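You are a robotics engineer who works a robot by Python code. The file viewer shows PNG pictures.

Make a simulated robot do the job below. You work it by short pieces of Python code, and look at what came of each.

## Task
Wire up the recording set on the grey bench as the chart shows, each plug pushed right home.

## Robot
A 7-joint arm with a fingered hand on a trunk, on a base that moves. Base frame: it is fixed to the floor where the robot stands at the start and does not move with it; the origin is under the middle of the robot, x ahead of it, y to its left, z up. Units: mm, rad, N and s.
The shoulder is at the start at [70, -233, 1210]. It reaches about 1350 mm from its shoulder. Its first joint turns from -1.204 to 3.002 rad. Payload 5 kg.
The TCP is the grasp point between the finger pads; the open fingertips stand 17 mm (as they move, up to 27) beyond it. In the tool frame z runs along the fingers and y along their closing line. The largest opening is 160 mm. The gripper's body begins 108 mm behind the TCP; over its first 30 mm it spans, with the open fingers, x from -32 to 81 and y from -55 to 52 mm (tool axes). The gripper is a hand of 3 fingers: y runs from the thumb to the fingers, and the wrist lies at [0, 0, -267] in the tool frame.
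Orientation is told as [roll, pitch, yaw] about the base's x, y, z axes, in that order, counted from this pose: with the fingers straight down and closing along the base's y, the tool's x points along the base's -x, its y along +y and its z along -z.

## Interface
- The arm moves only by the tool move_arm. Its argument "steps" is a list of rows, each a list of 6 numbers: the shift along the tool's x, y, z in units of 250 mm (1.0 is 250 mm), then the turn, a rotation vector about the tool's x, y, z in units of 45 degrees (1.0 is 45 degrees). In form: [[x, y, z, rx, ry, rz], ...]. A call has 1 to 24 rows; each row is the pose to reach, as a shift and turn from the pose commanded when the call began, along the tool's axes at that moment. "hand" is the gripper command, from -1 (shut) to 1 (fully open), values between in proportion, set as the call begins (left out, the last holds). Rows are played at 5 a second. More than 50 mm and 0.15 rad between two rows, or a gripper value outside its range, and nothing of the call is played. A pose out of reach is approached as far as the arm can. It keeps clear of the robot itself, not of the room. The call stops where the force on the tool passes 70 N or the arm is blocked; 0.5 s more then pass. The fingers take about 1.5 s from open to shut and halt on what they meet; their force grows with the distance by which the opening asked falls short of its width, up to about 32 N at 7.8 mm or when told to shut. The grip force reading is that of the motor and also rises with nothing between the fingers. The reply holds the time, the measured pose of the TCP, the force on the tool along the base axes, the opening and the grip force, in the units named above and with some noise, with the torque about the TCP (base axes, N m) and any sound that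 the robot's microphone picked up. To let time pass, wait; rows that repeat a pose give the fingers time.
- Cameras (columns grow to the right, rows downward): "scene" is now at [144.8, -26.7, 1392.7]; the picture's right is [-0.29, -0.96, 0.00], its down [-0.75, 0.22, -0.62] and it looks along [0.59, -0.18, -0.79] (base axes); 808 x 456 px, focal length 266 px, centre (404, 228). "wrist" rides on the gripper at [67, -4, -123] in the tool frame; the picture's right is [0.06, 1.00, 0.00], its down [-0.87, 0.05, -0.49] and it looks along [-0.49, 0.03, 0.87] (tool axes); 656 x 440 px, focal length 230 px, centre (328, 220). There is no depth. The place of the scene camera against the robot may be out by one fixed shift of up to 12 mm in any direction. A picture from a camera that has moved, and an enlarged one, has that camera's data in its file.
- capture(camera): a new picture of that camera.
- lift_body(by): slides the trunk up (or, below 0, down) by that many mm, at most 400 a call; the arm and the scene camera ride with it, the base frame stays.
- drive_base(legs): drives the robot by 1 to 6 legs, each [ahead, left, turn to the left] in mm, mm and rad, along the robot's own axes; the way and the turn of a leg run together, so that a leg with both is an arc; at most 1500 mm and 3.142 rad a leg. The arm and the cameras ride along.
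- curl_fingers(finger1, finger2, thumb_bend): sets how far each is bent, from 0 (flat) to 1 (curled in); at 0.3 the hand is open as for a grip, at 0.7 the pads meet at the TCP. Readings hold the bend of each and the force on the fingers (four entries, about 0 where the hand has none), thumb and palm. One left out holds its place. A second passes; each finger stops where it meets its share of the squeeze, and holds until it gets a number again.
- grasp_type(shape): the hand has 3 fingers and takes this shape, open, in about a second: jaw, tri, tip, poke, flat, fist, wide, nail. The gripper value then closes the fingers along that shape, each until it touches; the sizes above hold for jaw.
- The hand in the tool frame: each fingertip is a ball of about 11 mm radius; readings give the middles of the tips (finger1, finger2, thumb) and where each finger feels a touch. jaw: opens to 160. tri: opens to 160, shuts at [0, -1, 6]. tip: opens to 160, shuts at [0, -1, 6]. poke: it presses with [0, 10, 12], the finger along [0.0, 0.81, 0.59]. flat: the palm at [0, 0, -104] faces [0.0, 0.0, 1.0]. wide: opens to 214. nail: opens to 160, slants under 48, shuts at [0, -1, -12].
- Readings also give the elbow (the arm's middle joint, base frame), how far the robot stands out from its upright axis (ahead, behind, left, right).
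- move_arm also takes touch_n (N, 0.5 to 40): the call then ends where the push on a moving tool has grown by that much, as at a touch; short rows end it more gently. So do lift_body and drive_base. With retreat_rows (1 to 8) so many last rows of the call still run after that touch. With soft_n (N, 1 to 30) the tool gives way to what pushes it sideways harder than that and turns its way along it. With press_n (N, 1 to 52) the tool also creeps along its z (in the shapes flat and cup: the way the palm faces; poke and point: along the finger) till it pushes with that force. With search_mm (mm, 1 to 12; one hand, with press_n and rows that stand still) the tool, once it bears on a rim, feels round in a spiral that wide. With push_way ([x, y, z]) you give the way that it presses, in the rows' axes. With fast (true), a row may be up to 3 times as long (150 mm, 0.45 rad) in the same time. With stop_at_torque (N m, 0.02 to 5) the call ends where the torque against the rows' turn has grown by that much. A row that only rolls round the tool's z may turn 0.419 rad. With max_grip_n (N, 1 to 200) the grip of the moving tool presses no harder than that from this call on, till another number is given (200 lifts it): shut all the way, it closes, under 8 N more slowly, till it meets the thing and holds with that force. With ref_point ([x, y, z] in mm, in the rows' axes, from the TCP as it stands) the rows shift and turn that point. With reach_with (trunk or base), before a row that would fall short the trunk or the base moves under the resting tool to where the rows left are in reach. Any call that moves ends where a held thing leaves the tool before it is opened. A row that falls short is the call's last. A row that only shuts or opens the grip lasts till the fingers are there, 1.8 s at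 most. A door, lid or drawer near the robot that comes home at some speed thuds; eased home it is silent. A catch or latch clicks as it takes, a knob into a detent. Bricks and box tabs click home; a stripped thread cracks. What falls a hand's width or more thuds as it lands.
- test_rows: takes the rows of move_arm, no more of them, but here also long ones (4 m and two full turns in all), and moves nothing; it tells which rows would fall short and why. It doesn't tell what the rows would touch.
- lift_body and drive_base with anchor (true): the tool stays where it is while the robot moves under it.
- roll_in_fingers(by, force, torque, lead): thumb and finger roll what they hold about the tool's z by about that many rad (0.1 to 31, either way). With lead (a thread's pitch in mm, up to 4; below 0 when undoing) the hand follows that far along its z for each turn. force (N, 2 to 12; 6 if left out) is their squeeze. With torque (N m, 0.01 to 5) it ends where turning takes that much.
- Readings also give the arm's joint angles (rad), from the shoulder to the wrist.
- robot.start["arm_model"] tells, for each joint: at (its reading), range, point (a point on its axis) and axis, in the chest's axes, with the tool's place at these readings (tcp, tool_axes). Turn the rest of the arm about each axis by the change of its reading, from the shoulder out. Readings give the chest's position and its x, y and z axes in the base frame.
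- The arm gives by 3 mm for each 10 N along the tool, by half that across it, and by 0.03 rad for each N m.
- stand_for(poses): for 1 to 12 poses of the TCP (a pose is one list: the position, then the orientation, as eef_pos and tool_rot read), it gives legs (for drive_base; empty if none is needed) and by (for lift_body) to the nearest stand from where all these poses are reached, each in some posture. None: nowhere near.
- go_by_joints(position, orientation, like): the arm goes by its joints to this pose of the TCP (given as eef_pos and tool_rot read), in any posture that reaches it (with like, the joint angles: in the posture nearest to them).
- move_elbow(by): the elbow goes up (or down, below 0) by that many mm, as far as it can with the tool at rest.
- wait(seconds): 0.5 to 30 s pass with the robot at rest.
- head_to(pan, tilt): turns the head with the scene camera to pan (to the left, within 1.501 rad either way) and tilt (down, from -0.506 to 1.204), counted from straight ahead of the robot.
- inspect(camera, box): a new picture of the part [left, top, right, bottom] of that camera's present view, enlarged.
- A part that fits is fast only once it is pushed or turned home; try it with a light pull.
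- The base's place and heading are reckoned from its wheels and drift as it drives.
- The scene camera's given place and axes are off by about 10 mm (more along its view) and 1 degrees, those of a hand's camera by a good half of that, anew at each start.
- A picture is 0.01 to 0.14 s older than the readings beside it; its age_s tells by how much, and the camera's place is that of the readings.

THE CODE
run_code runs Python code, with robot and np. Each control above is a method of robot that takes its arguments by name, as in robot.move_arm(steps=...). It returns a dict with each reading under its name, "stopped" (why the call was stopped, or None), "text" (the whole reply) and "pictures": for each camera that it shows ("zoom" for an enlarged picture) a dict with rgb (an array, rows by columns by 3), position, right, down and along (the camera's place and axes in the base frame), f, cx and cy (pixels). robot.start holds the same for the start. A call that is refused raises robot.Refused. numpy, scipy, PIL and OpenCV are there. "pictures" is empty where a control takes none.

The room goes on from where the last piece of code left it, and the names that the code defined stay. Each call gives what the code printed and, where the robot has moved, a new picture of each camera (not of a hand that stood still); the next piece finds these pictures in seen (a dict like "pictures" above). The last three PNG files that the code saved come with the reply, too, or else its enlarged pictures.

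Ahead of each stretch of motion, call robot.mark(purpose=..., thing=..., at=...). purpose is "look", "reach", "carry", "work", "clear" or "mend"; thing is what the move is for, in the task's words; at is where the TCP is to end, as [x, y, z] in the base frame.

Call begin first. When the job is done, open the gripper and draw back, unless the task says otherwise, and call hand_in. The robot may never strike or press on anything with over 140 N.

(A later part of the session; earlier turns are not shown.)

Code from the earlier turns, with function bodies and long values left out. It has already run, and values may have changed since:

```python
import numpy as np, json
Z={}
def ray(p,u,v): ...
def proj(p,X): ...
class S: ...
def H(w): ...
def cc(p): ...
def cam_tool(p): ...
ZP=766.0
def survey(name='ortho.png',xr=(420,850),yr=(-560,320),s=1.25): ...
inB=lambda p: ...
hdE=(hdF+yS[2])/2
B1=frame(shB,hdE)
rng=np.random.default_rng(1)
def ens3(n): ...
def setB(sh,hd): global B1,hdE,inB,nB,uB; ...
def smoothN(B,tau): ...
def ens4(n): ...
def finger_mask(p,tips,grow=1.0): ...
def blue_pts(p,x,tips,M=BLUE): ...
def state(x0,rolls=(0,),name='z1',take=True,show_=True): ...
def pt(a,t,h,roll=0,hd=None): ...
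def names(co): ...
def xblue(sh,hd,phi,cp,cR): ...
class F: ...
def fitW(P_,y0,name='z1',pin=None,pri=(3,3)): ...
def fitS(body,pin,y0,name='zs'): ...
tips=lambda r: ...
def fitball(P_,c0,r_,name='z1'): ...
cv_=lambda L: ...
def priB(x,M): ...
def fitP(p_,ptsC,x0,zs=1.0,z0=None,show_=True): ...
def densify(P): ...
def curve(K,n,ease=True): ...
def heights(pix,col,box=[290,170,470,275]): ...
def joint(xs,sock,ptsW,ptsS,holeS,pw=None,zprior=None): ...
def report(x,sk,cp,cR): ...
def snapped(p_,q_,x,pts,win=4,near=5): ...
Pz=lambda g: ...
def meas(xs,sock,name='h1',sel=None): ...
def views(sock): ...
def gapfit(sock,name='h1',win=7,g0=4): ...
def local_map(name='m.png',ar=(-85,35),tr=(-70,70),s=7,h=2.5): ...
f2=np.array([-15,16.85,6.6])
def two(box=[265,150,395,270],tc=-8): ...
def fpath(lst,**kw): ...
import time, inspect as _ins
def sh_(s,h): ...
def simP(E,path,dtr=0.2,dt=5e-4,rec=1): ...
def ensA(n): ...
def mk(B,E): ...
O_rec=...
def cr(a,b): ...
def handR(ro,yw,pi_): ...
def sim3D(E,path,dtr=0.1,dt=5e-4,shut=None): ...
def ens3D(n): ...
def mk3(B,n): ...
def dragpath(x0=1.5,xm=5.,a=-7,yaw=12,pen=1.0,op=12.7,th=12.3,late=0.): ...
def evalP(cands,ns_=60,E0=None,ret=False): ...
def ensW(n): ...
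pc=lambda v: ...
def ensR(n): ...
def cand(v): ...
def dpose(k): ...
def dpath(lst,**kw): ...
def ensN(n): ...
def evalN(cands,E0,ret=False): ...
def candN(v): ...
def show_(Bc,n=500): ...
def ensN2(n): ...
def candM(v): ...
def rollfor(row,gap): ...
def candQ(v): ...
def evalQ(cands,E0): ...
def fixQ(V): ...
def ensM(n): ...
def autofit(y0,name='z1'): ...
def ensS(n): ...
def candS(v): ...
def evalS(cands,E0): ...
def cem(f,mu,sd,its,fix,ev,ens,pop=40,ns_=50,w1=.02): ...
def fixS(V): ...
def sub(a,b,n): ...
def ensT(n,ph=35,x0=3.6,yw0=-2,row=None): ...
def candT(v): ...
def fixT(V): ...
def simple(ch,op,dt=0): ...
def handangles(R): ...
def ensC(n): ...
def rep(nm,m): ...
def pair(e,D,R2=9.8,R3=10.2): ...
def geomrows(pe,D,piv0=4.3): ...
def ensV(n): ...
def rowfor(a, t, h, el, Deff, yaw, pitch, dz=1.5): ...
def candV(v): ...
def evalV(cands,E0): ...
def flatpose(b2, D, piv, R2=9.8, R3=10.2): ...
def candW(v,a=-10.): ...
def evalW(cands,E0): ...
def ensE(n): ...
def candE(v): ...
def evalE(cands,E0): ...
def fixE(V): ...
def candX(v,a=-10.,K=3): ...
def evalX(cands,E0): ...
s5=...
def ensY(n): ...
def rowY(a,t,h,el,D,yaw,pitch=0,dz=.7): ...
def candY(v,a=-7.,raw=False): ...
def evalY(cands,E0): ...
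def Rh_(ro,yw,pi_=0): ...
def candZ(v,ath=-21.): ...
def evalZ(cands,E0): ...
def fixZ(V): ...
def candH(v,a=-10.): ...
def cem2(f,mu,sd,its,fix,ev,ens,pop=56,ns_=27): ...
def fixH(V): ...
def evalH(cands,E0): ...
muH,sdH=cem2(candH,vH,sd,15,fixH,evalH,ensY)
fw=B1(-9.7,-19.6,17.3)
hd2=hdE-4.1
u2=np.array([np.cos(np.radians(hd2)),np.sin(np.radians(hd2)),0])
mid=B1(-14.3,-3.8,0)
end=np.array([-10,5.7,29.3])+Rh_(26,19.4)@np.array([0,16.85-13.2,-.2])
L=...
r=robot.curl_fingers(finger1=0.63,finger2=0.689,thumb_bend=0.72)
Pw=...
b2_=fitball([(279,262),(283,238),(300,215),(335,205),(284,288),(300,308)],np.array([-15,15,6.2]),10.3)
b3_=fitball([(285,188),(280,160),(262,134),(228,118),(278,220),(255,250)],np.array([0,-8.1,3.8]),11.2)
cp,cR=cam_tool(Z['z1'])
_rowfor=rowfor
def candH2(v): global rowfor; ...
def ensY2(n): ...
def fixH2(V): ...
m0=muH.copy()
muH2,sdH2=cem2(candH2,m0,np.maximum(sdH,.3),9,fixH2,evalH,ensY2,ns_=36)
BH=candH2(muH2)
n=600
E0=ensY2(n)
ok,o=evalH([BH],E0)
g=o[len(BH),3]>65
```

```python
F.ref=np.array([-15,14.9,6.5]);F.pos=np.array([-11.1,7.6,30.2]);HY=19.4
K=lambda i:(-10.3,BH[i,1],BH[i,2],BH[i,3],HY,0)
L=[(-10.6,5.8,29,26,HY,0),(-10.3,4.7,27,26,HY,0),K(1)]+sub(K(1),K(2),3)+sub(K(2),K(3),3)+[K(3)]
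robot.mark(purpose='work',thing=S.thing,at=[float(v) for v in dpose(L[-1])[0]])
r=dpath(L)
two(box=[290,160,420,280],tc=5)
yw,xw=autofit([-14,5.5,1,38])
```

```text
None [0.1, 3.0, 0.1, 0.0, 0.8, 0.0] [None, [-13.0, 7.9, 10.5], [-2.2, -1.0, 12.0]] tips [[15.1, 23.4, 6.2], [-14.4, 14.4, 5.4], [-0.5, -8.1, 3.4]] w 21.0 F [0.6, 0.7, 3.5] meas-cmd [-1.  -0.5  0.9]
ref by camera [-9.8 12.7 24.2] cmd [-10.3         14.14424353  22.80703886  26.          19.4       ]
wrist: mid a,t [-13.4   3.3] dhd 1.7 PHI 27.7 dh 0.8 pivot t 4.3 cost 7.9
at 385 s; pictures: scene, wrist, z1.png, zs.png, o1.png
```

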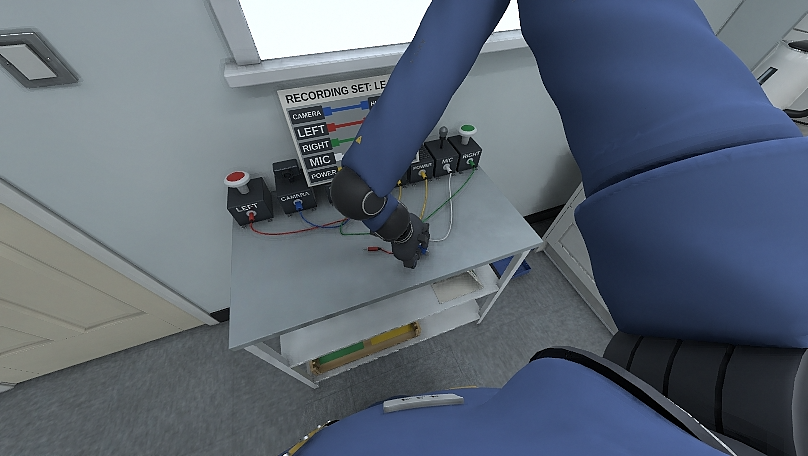

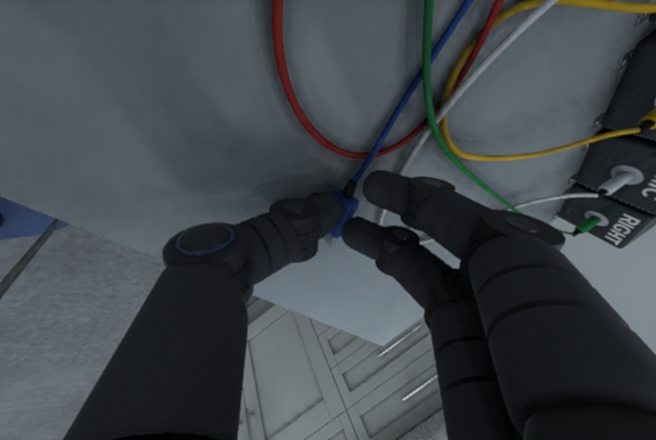

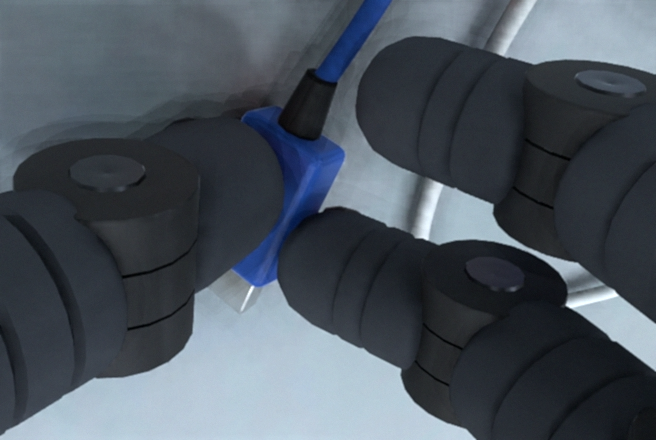

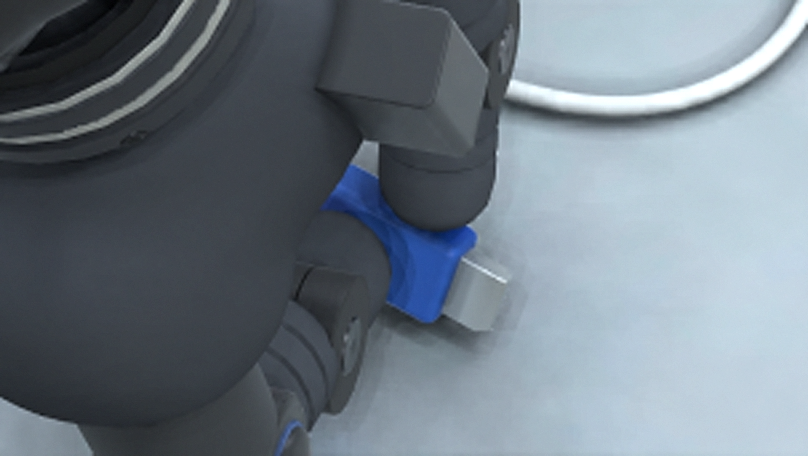

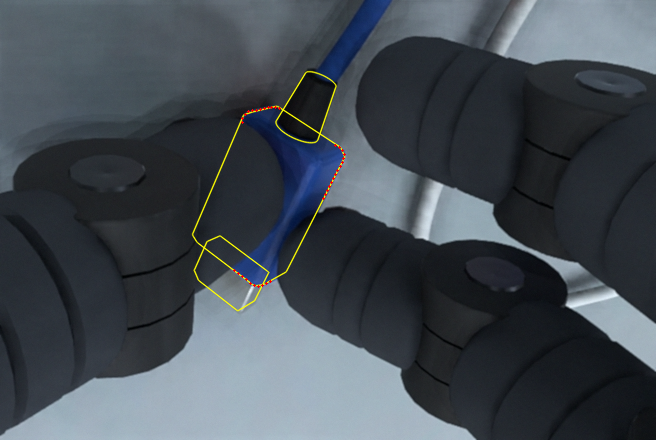

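```python
s6=s5.replace("kf=f4(9.);","kf=np.concatenate([np.repeat(g('kp')[None],5,0),np.full((6,n),8,f4)]);");assert s6!=s5;exec(s6)
def ensP(n):
    E=ensY(n);U=lambda a,b:rng.uniform(a,b,n);h1=rng.random(n)<.6;mu_=U(.15,.5)
    E.update(mub=np.where(h1,mu_,U(.15,.6)),muf=np.where(h1,mu_,U(.15,.8)),mun=np.where(h1,mu_,U(.15,.7)),kp=np.exp(U(np.log(1.2),np.log(6))),dR=U(-1,-.1),k=np.exp(U(np.log(.6),np.log(12))),rhof=U(0,4)*(rng.random(n)<.35),dt1=np.full(n,8.5),dh3=U(.7,2),dt3=U(-.6,.8),dh2=U(-.6,.6),dt2=U(-.5,.5),x0=U(-.7,.3));return E
n=9000;EP=ensP(n)
SB=[(-10.3,4.7,28,26,18,0),(-10.3,4.7,27,26,18,0),(-10.3,4.4,25.5,26,18,0),(-10.3,6.5,25,26,18,0),(-10.3,8.6,24.6,26,18,0),(-10.3,11,23.8,26,18,0)]+[(-10.1,13.4,23,26,18,0)]*3
t0_=time.time();oB=sim3N(EP,mk3([(*k,.65) for k in SB],n));print(time.time()-t0_)
mB=(abs(oB[-1,3]-29)<5)&(abs(oB[-1,6]-3)<1.2)&(abs(oB[-1,7]-.8)<.75)&(abs(oB[-1,1]-3.6)<1.2);print(mB.sum(),np.percentile(oB[-1,[1,3,6,7]],[10,50,90],axis=1).round(1))
EB={k:v[mB] for k,v in EP.items()};EBs=oB[-1][:,mB];m=mB.sum()
# the earlier slip, with the same physics and its own pose errors
rep_=8;EA={k:np.tile(v,rep_) for k,v in EB.items()};na=m*rep_;U=lambda a,b:rng.uniform(a,b,na)
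EA.update(ph0=U(35,38),x0=U(4.1,5.1),yw0=U(-5,-3),dh2=U(-.7,.7),dt2=U(-.4,.6),dt3=U(-.3,1.3),dh3=U(.4,1.4),dt1=np.zeros(na))
SA=[(-10.6,16.8,22.6,21.3,10.5,9.1)]*3+sub((-10.6,16.8,22.6,21.3,10.5,9.1),(-10.5,17.8,20.7,17.8,10.6,9),2)+sub((-10.5,17.8,20.7,17.8,10.6,9),(-10,19.7,17.1,10.8,11.5,8.8),4)+[(-10,19.7,17.1,10.8,11.5,8.8)]*2
oA=sim3N(EA,mk3([(*k,5.5) for k in SA],na));st=(abs(oA[1,3]-36)<5)&(oA[1,6]<1.5)&(oA[1,6]>.25);fl=st&(oA[-1,3]<20);print('start ok',st.mean(),'slips',fl.sum()/st.sum())
wgt=fl.reshape(rep_,m).mean(0);print((wgt>0).sum())
for k in ('mub','muf','k','kp','dR','rhof','rf'): print(k,pc(EB[k]),pc(EA[k][fl]))
```

```text
36.19179010391235
3565 [[ 3.2 21.   1.5  0. ]
 [ 4.1 29.6  2.5  0.5]
 [ 4.7 31.   4.   1.6]]
start ok 0.3115357643758766 slips 0.004727068092290377
39
mub [0.18 0.25 0.34 0.43 0.54] [0.17 0.27 0.29 0.32 0.35]
muf [0.18 0.26 0.36 0.47 0.72] [0.26 0.28 0.31 0.34 0.46]
k [ 0.69  1.23  2.67  5.62 10.42] [2.77 4.1  5.12 6.87 9.38]
kp [1.36 1.9  2.73 3.87 5.42] [1.41 2.15 2.72 3.88 4.93]
dR [-0.91 -0.67 -0.46 -0.28 -0.13] [-0.89 -0.68 -0.48 -0.38 -0.2 ]
rhof [0.   0.   0.   0.63 3.02] [0.   0.   0.   0.84 2.09]
rf [0.55 0.73 0.95 1.17 1.35] [0.64 0.82 1.01 1.3  1.37]
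at 385 s; pictures: none, as the robot has not moved
```

```python
EB['ph0']=EBs[3]-1;EB['x0']=EBs[1];EB['yw0']=EBs[4];hard=np.where((EB['k']>2.5)&(EB['muf']<.4)&(EB['mub']<.4))[0];print(len(hard))
def ensQ(n):
    i=np.where(np.arange(n)%2==0,rng.choice(hard,n),rng.integers(0,len(EB['k']),n));return {k:v[i] for k,v in EB.items()}
START=np.array([-10.1,13.4,23,26,18,0,.65])
def candJ(v):
    T_=np.array([15.5,17.4,19,19.6,19.6,19.4,22,25,27])+np.interp(np.arange(9),[0,1,3,5,6,8],v[0:6]);H_=np.array([21.3,19.7,18.3,17,15.3,13.6,12.6,12,11.8])+np.interp(np.arange(9),[0,1,3,5,8],[*v[6:10],0])
    R_=np.array([22,17.8,14,11,6,4.2,2.5,1.5,.8])+np.interp(np.arange(9),[0,1,3,4,5,6,8],[*v[10:16],0]);B=[START];op=.65
    for i in range(9):
        if i in (4,6): op=v[16] if i==4 else v[17];B.append(np.r_[B[-1][:6],op])
        rw=np.array([-10.1,T_[i],H_[i],R_[i],18+v[18]*max(i-5,0)/3,0,op]);rw[3]=min(rw[3],rollfor(rw,-1.2));B.append(rw)
    return np.array(B)
def evalJ(cands,E0,sg=.55):
    ns_=len(E0['W']);E={k:np.tile(v,len(cands)) for k,v in E0.items()};P=np.concatenate([mk3(list(B)+[B[-1]]*2+[B[-1]+[0,0,8,0,0,0,0]],ns_) for B in cands],2);nb=len(cands[0])
    e=rng.normal(0,sg,(nb-2,2,ns_))+np.cumsum(rng.normal(0,.2,(nb-2,2,ns_)),0);e[4]=e[3];e[7]=e[6];P[1:nb-1,1:3]+=np.tile(e,len(cands));o=sim3N(E,P,shut=nb)
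    return (.5*np.clip(o[1:nb,3].mean(0)/65,0,1)+.4*np.clip((o[nb,3]-35)/45,0,1)+.1*((abs(o[-1,3]-90)<22)&(o[-1,2]>8.5))).reshape(len(cands),ns_),o
def fixJ(V): V[:,16]=np.clip(V[:,16],.65,9);V[:,17]=np.clip(V[:,17],np.maximum(V[:,16],6),13);V[:,18]=np.clip(V[:,18],-8,4)
vJ=np.r_[np.zeros(6),-.5,-.7,-.7,-.3,np.zeros(6),4.5,8,0];sd=np.r_[[.9]*6,[.6]*4,[2.5]*6,1.2,1.2,3]
muJ,sdJ=cem2(candJ,vJ,sd,12,fixJ,evalJ,ensQ,ns_=40);print();BJ=candJ(muJ);print(BJ.round(1))
n=800;E0=ensQ(n);ok,o=evalJ([BJ],E0);g=o[len(BJ),3]>65;print(g.mean(),g[::2].mean());print(np.median(o,2).round(1));print(np.percentile(o[:,3],[5,15],axis=1).round(0))
```

```text
955
0 mean cand 0.77 best 0.79 F 5.8 13 | 1 mean cand 0.77 best 0.82 F 6.2 28 | 2 mean cand 0.82 best 0.85 F 6.4 44 | 3 mean cand 0.82 best 0.83 F 6.7 62 | 4 mean cand 0.82 best 0.83 F 5.9 81 | 5 mean cand 0.85 best 0.86 F 6.2 102 | 6 mean cand 0.78 best 0.8 F 6.1 120 | 7 mean cand 0.82 best 0.83 F 6.4 144 | 8 mean cand 0.86 best 0.87 F 6.1 170 | 9 mean cand 0.82 best 0.83 F 6.0 196 | 10 mean cand 0.85 best 0.86 F 5.9 218 | 11 mean cand 0.83 best 0.84 F 6.4 242 | 
[[-10.1  13.4  23.   26.   18.    0.    0.6]
 [-10.1  13.6  20.1  21.5  18.    0.    0.6]
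 [-10.1  19.2  18.3  16.   18.    0.    0.6]
 [-10.1  19.2  17.3  14.5  18.    0.    0.6]
 [-10.1  18.1  16.4  12.2  18.    0.    0.6]
 [-10.1  18.1  16.4  12.2  18.    0.    6.2]
 [-10.1  18.1  13.7   5.2  18.    0.    6.2]
 [-10.1  17.9  11.1   0.8  18.    0.    6.2]
 [-10.1  17.9  11.1   0.8  18.    0.    6.6]
 [-10.1  21.9  10.9   0.5  19.    0.    6.6]
 [-10.1  24.8  11.2   0.8  20.    0.    6.6]
 [-10.1  26.7  11.8   0.8  20.9   0.    6.6]]
0.95375 0.9275
[[-13.8   4.1   9.2  30.3  -1.2   0.    4.9   0.6   0.    0. ]
 [-13.8   6.3   8.9  42.7  -1.5   0.    4.6   3.1   0.    0. ]
 [-13.8   7.2   8.6  48.   -1.7   0.    4.7   4.2   0.    0. ]
 [-13.8   7.    8.6  47.5  -1.8   0.    5.9   3.7   0.    0. ]
 [-13.8   5.9   8.7  50.6  -3.7   0.    5.    1.7   0.    0. ]
 [-14.    4.4   8.1  61.6  -4.8   0.    3.7   1.9   0.    0. ]
 [-14.    3.6   7.2  72.6  -5.4   0.    3.6   2.4   0.    0. ]
 [-14.1   3.3   6.9  75.8  -5.4   0.    3.4   2.4   0.    0. ]
 [-14.    4.9   6.6  78.9  -4.5   0.    2.2   3.4   0.    0. ]
 [-13.7   7.9   6.7  79.1  -2.9   0.    2.2   3.3   0.    0. ]
 [-13.5  10.2   6.8  78.5  -1.4   0.    2.3   3.1   0.    0. ]
 [-13.4  10.9   6.8  77.8   1.9   1.5   2.3   3.7   0.    0. ]
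 [-13.3  11.    6.8  77.9   3.6   1.9   2.2   3.9   0.    0. ]
 [-12.7   9.4   8.9  56.9   6.    0.2   0.2   0.6   0.    0. ]]
[[27. 38. 43. 43. 44. 51. 60. 63. 67. 67. 67. 66. 66. 27.]
 [28. 40. 45. 45. 47. 55. 65. 68. 72. 72. 72. 71. 71. 42.]]
at 385 s; pictures: none, as the robot has not moved
```

```python
F.pos=START[:3].copy();K=lambda t,h,ro,yw=HY,pi_=0:(-10.1,t,h,ro,yw,pi_)
way=[K(13.4,23,26),K(14.4,21,23.2),K(16.3,19.5,19.8),K(18.2,18.2,16.3),K(18.6,16.9,13.2)]
L=[q for i in range(4) for q in sub(way[i],way[i+1],2)]+[way[-1]]
robot.mark(purpose='work',thing=S.thing,at=[float(v) for v in dpose(L[-1])[0]])
r=dpath(L)
two(box=[290,160,420,280],tc=5)
yw,xw=autofit([-14,6.5,0,46])
```

```text
stopped in row 9: the held thing left the tool; the commanded pose is now the measured one [0.1, 2.0, 0.0, 0.0, 1.5, 0.0] [None, [-12.0, 5.8, 6.5], [-3.8, -2.8, 4.4]] tips [[15.1, 23.4, 6.2], [-14.7, 14.3, 3.6], [0.5, -12.1, 0.8]] w 24.7 F [-0.9, -0.6, 1.2] meas-cmd [0. 0. 0.]
ref by camera [-8.1 18.7 18.1] cmd [-10.1  18.6  16.9  13.2  19.4]
wrist: mid a,t [-10.8   3.5] dhd -2.7 PHI 1.5 dh -0.1 pivot t 8.8 cost 7.1
at 388 s; pictures: scene, wrist, z1.png, zs.png, o1.png
```

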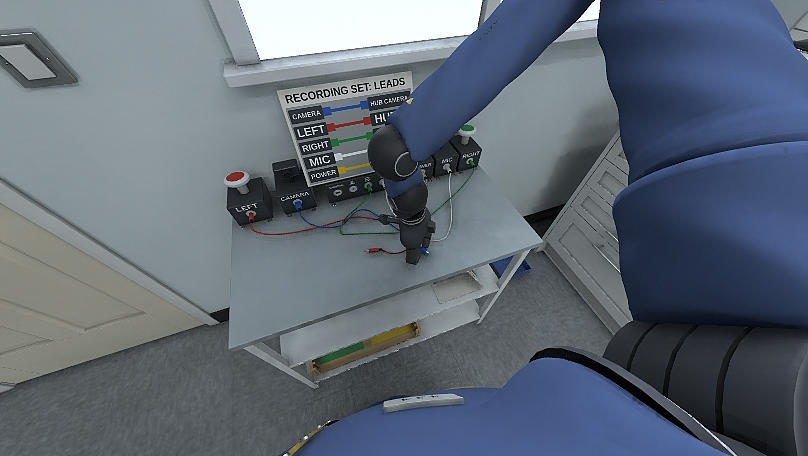

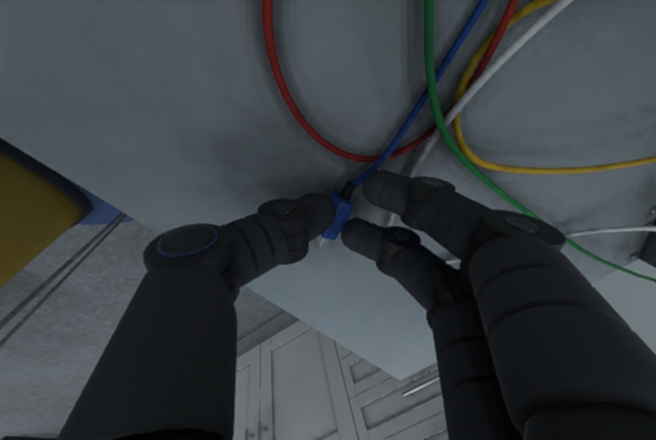

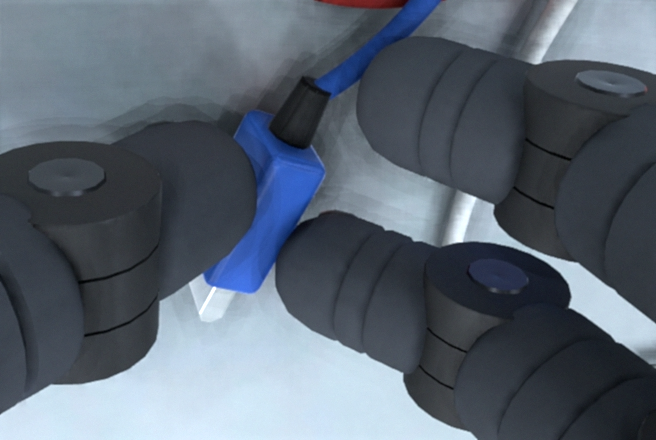

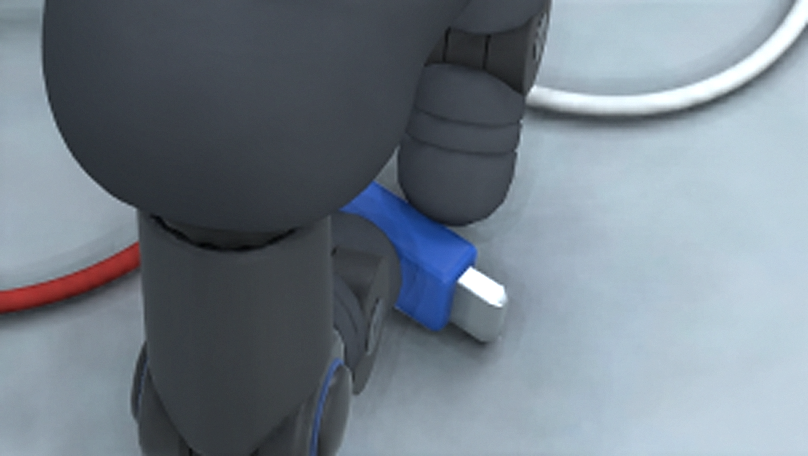

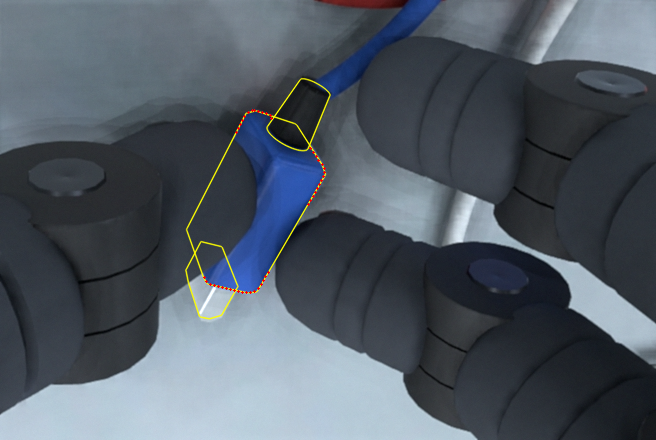

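```python
def ensF(n):
    E=ensP(n);U=lambda a,b:rng.uniform(a,b,n);h1=rng.random(n)<.7;mu_=U(.2,.42);W=E['W']=U(.1,.16)
    E.update(mub=mu_,muf=np.where(h1,mu_,U(.2,.8)),mun=np.where(h1,mu_,U(.15,.6)),k=W*np.exp(U(np.log(4),np.log(30))),t0=W*U(-2,1.5),Fc=W*U(0,.12),tf=W*U(0,1),rhof=0*W,cv=W*U(0,1.5)*(rng.random(n)<.5),dt1=0*W,dh3=U(-.5,.5),dt3=0*W,x0=U(-.8,.8),dh2=U(-.7,.7),tau=U(.06,.16),kyw=W*U(2,25),kl=W*U(0,.006));return E
n=3000;EF=ensF(n);B=[(-15,t_,h_+.7,ro,0,0,op) for t_,h_,ro,op in O_rec];t0_=time.time();oF=sim3N(EF,mk3(B,n),dtr=.2);print(time.time()-t0_)
fail=abs(oF[-1,3])<10;m1=fail&(oF[-1,1]>13);good=abs(oF[-1,3]-50)<15;print(fail.mean(),m1.mean(),good.mean(),pc(oF[-1,1][fail]))
for nm,m in (('like try 1',m1),('like b1',good&(abs(oF[-1,1]-14)<3))):
    print(nm,m.sum(),{k:pc(EF[k][m]).tolist() for k in ('mub','rf','dh2')},'k/W',pc((EF['k']/EF['W'])[m]))
print(np.median(oF[:,:,m1],2).round(1))
```

```text
50.869181871414185
0.286 0.19166666666666668 0.6403333333333333 [ 0.37  2.13 14.86 15.45 16.1 ]
like try 1 575 {'mub': [0.21, 0.22, 0.25, 0.28, 0.33], 'rf': [0.54, 0.65, 0.82, 1.08, 1.32], 'dh2': [-0.65, -0.51, -0.29, 0.04, 0.47]} k/W [ 4.92  9.6  17.93 24.81 28.84]
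like b1 490 {'mub': [0.22, 0.26, 0.3, 0.34, 0.39], 'rf': [0.54, 0.71, 0.9, 1.14, 1.35], 'dh2': [-0.64, -0.46, -0.21, 0.13, 0.53]} k/W [ 4.58  7.12 11.5  18.58 26.4 ]
[[-13.7  -0.    8.3  -0.    0.    0.    0.    0.    0.    0. ]
 [-13.7  -0.    8.3  -0.    0.    0.    0.    0.    0.    0. ]
 [-13.7   0.2   8.3   0.    0.2   0.    0.    0.    0.    0. ]
 [-13.7   0.6   8.3   0.    0.7   0.    0.    0.    0.    0. ]
 [-13.7   0.8   8.3   0.1   0.5   0.    0.    0.    0.    0. ]
 [-13.7   2.7   8.6   3.7   0.    0.    0.1   0.    0.1   0. ]
 [-13.7   5.5   8.9   7.7   0.    0.    0.1   0.    0.1   0. ]
 [-13.7   8.8   9.    9.8   0.    0.    0.1   0.    0.1   0. ]
 [-13.7  12.5   9.    9.6   0.    0.    0.2   0.    0.1   0. ]
 [-13.7  14.5   8.9   7.2   0.    0.    0.1   0.    0.1   0. ]
 [-13.7  15.1   8.8   5.8   0.    0.    0.1   0.    0.1   0. ]
 [-13.7  15.3   8.7   4.6   0.    0.    0.1   0.    0.    0. ]]
at 388 s; pictures: none, as the robot has not moved
```

```python
import time, linecache, inspect as insp
from PIL import Image
sc=robot.capture(camera='scene')['pictures']['scene']
wr=robot.capture(camera='wrist')['pictures']['wrist']
Image.fromarray(sc['rgb']).resize((1616,912),Image.LANCZOS).save('a_scene.png')
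Image.fromarray(wr['rgb']).resize((1312,880),Image.LANCZOS).save('a_wrist.png')
im=survey(xr=(440,860),yr=(-330,230),s=2.5)
```

```text
at 388 s; pictures: a_scene.png, a_wrist.png, ortho.png
```

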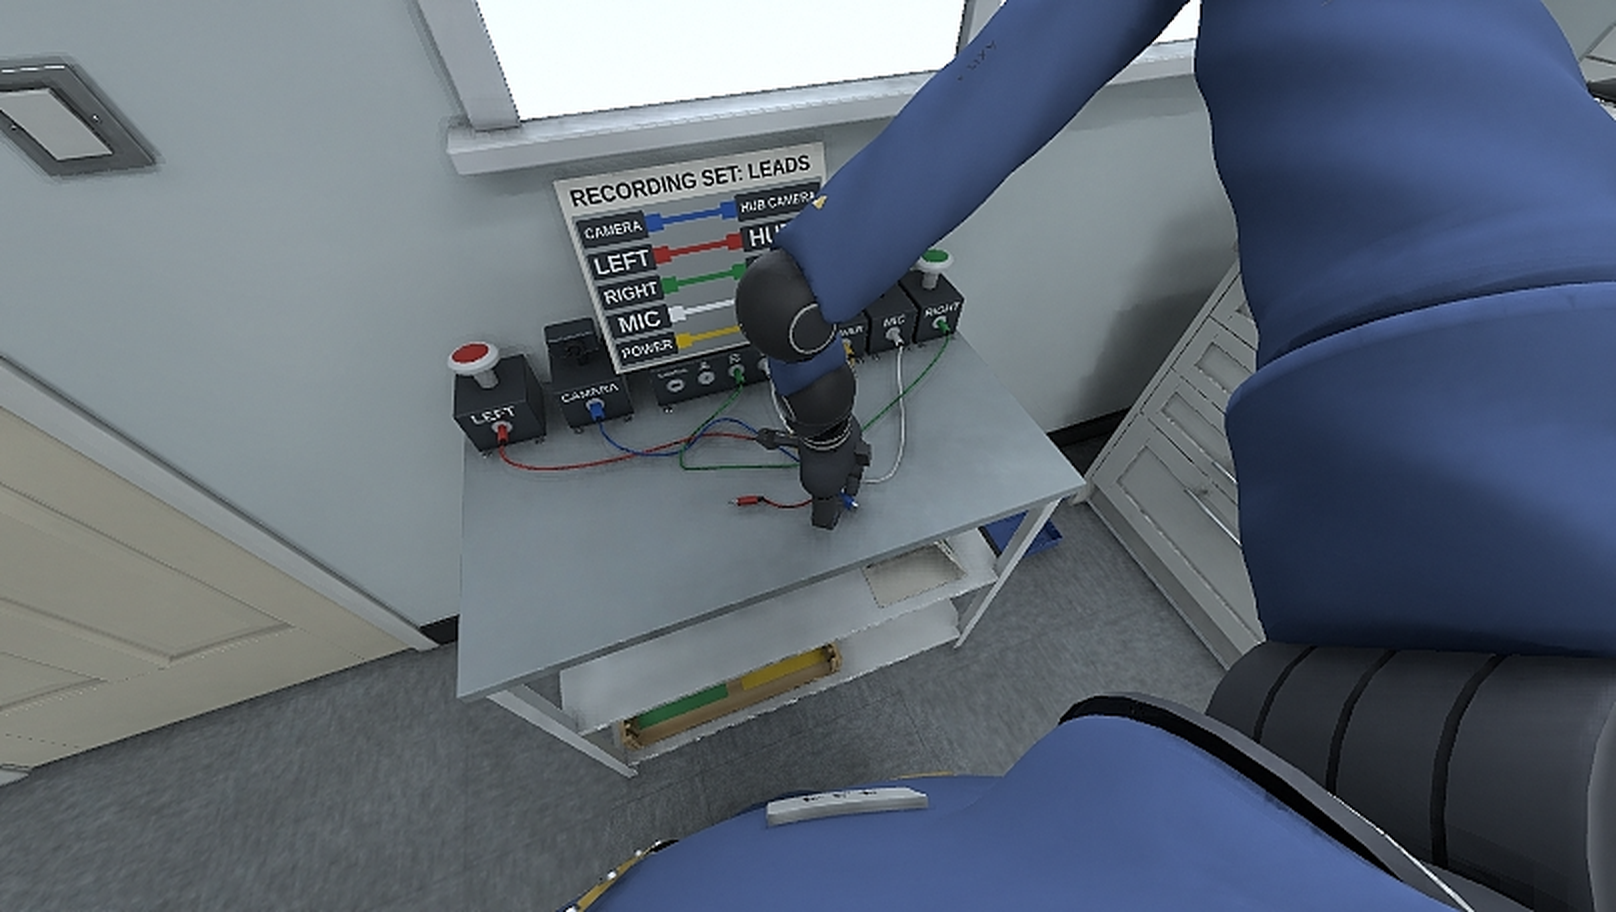

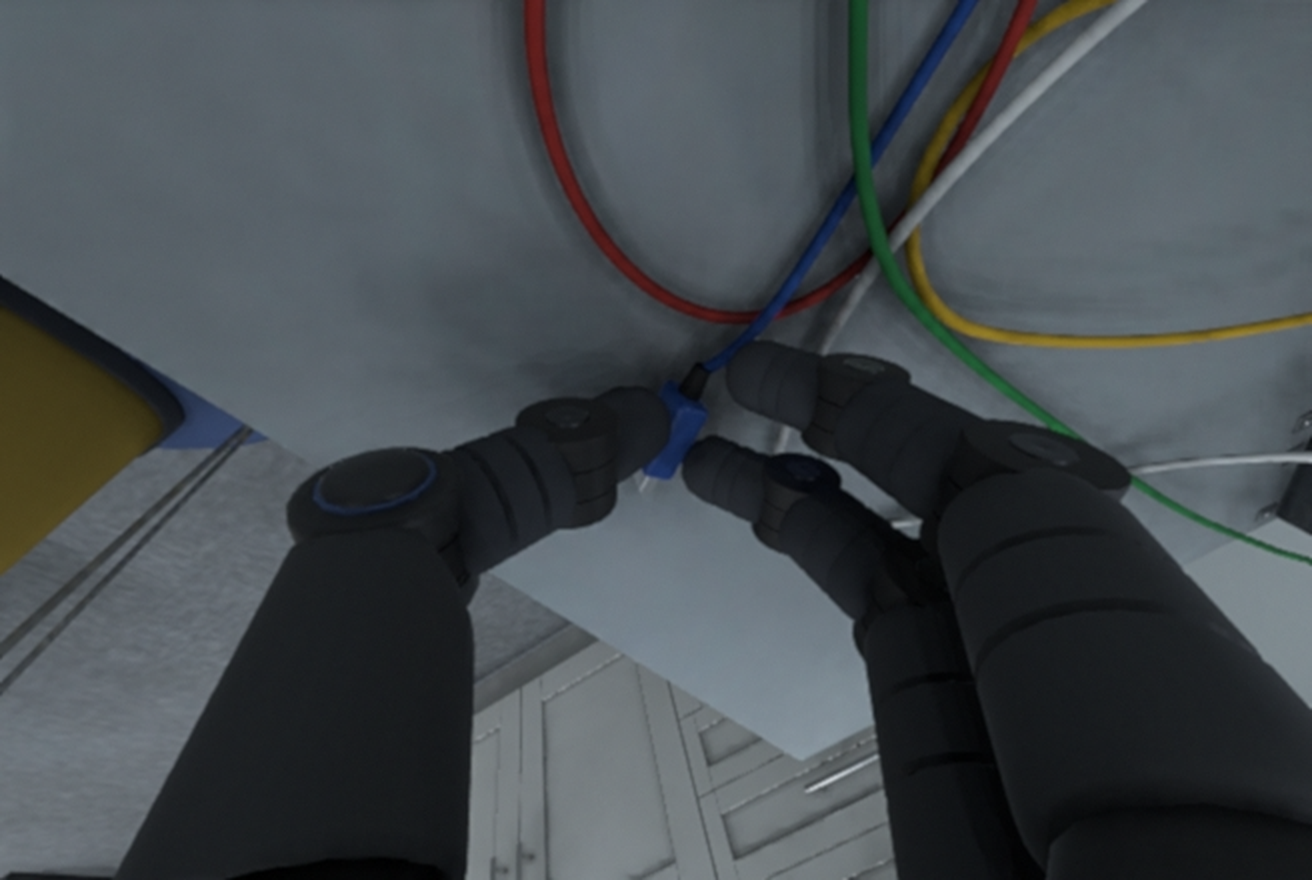

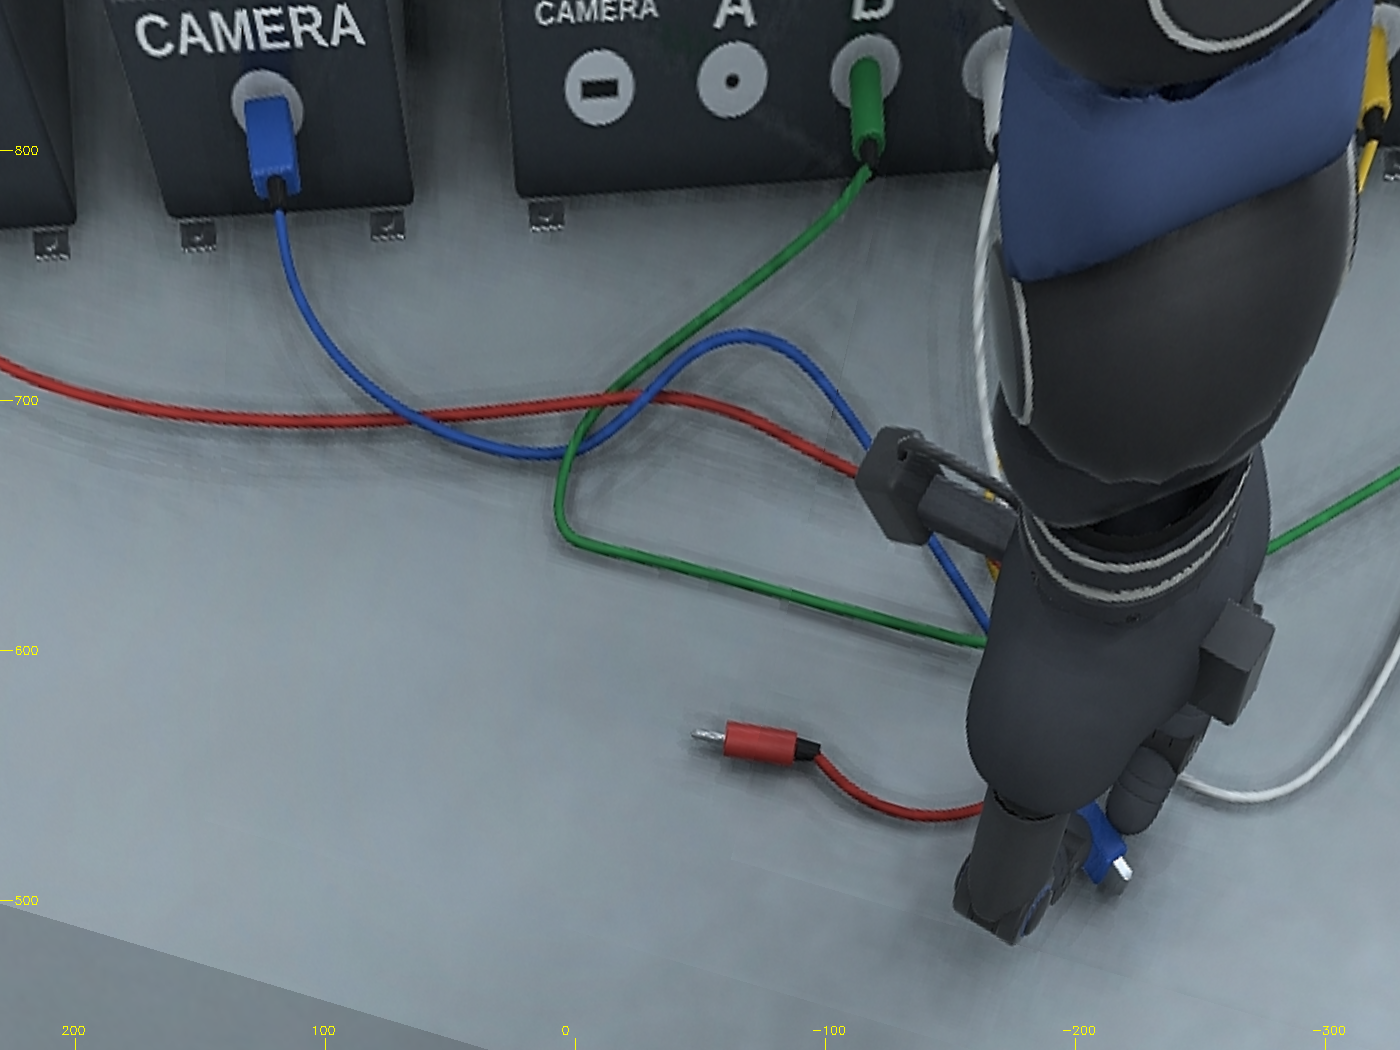

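```python
sc=cc(robot.capture(camera='scene')['pictures']['scene'])
print(ZP)
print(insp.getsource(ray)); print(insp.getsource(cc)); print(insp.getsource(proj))
def onz(p,u,v,z):
    d=np.array(p['along'])+np.array(p['right'])*(u-p['cx'])/p['f']+np.array(p['down'])*(v-p['cy'])/p['f'];o_=np.array(p['position']);return o_+d*(z-o_[2])/d[2]
for uv in [(458,695),(1085,487),(466,440),(962,335)]:
    print(uv,onz(sc,uv[0]/2,uv[1]/2,760).round(1))
print(S.last['text'])
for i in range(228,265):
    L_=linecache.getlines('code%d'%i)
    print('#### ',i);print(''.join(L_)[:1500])
```

```text
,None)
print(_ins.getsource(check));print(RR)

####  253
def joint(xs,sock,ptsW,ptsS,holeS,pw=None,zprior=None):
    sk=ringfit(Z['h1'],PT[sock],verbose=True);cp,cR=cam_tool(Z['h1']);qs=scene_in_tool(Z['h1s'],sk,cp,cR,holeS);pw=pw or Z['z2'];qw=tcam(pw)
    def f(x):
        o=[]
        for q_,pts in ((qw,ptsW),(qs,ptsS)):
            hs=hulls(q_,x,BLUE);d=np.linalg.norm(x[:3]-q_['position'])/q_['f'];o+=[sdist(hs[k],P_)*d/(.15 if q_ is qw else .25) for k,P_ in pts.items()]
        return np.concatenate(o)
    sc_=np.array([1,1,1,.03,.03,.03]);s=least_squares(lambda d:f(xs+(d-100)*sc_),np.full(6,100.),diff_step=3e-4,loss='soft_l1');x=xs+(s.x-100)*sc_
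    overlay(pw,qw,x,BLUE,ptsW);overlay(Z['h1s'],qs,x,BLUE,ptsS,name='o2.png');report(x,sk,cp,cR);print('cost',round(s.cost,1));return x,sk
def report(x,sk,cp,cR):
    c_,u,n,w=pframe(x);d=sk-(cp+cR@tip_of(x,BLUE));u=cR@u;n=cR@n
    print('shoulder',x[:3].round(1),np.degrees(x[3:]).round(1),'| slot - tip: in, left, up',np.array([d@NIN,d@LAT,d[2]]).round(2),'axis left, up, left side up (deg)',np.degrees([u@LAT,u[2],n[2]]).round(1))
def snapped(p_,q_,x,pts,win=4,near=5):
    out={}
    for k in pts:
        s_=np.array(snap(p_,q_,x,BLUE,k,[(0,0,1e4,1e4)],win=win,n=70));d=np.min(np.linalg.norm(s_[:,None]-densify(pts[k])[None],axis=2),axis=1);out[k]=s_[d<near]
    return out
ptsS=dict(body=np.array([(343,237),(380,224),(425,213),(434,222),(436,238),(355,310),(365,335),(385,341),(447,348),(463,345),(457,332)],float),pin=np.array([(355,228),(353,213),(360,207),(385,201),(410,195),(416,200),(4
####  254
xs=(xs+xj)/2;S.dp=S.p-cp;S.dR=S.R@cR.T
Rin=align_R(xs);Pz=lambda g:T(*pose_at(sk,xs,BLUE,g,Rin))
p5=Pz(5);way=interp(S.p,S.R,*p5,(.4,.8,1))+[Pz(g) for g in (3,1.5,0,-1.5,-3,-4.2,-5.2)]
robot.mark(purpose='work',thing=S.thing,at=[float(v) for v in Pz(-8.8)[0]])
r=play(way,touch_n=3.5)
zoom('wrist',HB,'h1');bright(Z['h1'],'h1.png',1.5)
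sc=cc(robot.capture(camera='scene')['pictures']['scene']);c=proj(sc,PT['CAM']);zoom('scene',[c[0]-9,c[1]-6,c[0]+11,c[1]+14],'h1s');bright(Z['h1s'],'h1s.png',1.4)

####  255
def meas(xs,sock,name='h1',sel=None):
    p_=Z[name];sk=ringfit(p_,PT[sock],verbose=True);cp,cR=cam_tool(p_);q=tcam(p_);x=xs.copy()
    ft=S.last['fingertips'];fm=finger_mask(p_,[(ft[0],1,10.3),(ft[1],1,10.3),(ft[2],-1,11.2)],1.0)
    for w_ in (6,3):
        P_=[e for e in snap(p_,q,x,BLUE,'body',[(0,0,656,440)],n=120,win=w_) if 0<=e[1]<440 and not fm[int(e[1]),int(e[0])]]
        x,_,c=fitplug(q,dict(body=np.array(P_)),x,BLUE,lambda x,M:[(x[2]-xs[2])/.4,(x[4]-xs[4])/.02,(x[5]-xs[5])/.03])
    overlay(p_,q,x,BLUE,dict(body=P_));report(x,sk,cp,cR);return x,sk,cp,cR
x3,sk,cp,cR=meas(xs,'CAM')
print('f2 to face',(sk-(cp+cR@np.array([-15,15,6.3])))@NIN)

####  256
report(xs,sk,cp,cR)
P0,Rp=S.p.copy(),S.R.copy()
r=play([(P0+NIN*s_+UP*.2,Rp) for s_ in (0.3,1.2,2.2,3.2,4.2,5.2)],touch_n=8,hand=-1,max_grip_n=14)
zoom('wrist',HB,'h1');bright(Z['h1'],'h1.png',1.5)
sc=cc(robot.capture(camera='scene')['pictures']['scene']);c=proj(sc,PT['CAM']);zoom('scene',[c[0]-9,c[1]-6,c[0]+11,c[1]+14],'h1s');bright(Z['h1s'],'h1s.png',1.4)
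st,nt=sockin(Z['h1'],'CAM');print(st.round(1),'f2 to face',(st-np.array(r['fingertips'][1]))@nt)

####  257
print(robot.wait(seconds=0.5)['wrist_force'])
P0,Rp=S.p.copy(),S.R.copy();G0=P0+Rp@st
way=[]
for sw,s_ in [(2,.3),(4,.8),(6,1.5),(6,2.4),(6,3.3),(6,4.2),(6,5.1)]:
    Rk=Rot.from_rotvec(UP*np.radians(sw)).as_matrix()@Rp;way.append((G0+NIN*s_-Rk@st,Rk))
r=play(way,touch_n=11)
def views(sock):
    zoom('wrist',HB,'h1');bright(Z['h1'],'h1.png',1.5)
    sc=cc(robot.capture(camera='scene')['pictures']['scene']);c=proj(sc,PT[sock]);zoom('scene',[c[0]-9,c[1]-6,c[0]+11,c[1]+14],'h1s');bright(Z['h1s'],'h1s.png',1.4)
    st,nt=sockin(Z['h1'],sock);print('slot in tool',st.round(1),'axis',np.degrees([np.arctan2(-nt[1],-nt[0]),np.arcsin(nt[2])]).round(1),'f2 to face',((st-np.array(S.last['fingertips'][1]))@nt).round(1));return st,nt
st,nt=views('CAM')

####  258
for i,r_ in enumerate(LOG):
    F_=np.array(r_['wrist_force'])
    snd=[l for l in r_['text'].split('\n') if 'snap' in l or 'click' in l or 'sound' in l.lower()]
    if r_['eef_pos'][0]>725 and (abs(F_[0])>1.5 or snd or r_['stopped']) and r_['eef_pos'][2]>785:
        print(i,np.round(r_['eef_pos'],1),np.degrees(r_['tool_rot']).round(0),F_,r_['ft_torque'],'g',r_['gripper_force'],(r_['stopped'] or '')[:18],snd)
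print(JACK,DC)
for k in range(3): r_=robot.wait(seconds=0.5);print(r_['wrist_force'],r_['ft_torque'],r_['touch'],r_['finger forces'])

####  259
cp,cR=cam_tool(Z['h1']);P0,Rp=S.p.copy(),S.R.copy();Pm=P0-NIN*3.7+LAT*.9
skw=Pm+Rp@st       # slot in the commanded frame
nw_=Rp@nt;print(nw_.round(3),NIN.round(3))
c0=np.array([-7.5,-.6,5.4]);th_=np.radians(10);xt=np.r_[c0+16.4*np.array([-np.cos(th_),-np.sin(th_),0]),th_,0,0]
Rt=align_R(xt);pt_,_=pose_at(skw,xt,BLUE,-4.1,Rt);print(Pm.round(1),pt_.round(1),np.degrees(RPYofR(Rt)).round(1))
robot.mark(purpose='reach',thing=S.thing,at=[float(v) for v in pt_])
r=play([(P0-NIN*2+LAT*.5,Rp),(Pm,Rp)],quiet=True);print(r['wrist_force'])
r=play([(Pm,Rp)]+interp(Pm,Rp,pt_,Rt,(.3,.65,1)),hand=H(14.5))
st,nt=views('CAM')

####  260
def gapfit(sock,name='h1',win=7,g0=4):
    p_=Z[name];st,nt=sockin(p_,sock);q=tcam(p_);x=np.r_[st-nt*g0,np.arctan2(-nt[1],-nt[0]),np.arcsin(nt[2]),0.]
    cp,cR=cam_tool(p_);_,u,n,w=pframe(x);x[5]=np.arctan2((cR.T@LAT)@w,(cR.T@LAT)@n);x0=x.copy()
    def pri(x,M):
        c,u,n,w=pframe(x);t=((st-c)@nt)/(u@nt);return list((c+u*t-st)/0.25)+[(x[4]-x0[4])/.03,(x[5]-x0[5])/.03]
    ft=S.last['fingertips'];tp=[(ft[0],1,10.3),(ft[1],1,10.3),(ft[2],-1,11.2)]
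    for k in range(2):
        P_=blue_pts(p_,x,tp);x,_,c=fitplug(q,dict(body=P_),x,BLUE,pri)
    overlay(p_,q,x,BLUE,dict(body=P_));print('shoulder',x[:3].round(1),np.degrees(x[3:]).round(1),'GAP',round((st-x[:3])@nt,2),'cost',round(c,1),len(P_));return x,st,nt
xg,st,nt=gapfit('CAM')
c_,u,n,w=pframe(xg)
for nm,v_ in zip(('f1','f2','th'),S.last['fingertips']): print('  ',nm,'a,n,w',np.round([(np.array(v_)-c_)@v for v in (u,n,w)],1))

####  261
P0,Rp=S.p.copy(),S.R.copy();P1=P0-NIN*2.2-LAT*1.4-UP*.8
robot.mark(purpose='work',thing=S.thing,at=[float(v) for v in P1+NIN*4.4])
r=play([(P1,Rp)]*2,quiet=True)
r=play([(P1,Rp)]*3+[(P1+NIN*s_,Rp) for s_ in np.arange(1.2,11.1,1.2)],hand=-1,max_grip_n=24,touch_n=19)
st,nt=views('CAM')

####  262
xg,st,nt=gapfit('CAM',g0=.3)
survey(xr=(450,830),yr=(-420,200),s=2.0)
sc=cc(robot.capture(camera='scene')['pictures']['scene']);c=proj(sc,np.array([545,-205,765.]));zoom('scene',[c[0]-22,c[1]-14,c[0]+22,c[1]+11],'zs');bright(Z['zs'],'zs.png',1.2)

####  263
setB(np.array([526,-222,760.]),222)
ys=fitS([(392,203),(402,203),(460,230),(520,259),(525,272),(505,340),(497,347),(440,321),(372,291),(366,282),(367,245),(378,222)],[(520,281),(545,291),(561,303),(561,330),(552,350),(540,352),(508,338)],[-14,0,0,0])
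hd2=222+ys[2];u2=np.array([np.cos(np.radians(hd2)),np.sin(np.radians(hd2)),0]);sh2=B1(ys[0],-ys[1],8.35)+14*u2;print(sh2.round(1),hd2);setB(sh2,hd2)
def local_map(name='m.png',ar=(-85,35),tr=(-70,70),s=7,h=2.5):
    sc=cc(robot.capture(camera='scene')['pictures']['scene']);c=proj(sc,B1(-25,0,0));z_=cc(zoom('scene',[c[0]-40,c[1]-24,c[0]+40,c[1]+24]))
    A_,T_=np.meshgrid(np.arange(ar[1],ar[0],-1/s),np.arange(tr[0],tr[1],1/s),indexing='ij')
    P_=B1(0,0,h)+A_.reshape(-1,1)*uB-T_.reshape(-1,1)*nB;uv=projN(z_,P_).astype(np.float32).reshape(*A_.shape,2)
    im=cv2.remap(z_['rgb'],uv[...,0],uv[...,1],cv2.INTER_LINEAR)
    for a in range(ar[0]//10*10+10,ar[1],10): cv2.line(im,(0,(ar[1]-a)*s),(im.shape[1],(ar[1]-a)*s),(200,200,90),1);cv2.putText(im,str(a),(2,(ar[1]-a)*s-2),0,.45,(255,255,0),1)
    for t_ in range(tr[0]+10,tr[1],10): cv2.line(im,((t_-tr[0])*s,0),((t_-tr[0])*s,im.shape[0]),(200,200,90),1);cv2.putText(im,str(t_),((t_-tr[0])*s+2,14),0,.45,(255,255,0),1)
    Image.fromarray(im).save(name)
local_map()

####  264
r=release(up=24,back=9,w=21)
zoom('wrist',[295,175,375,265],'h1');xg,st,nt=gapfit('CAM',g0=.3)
at 388 s; pictures: none, as the robot has not moved
```

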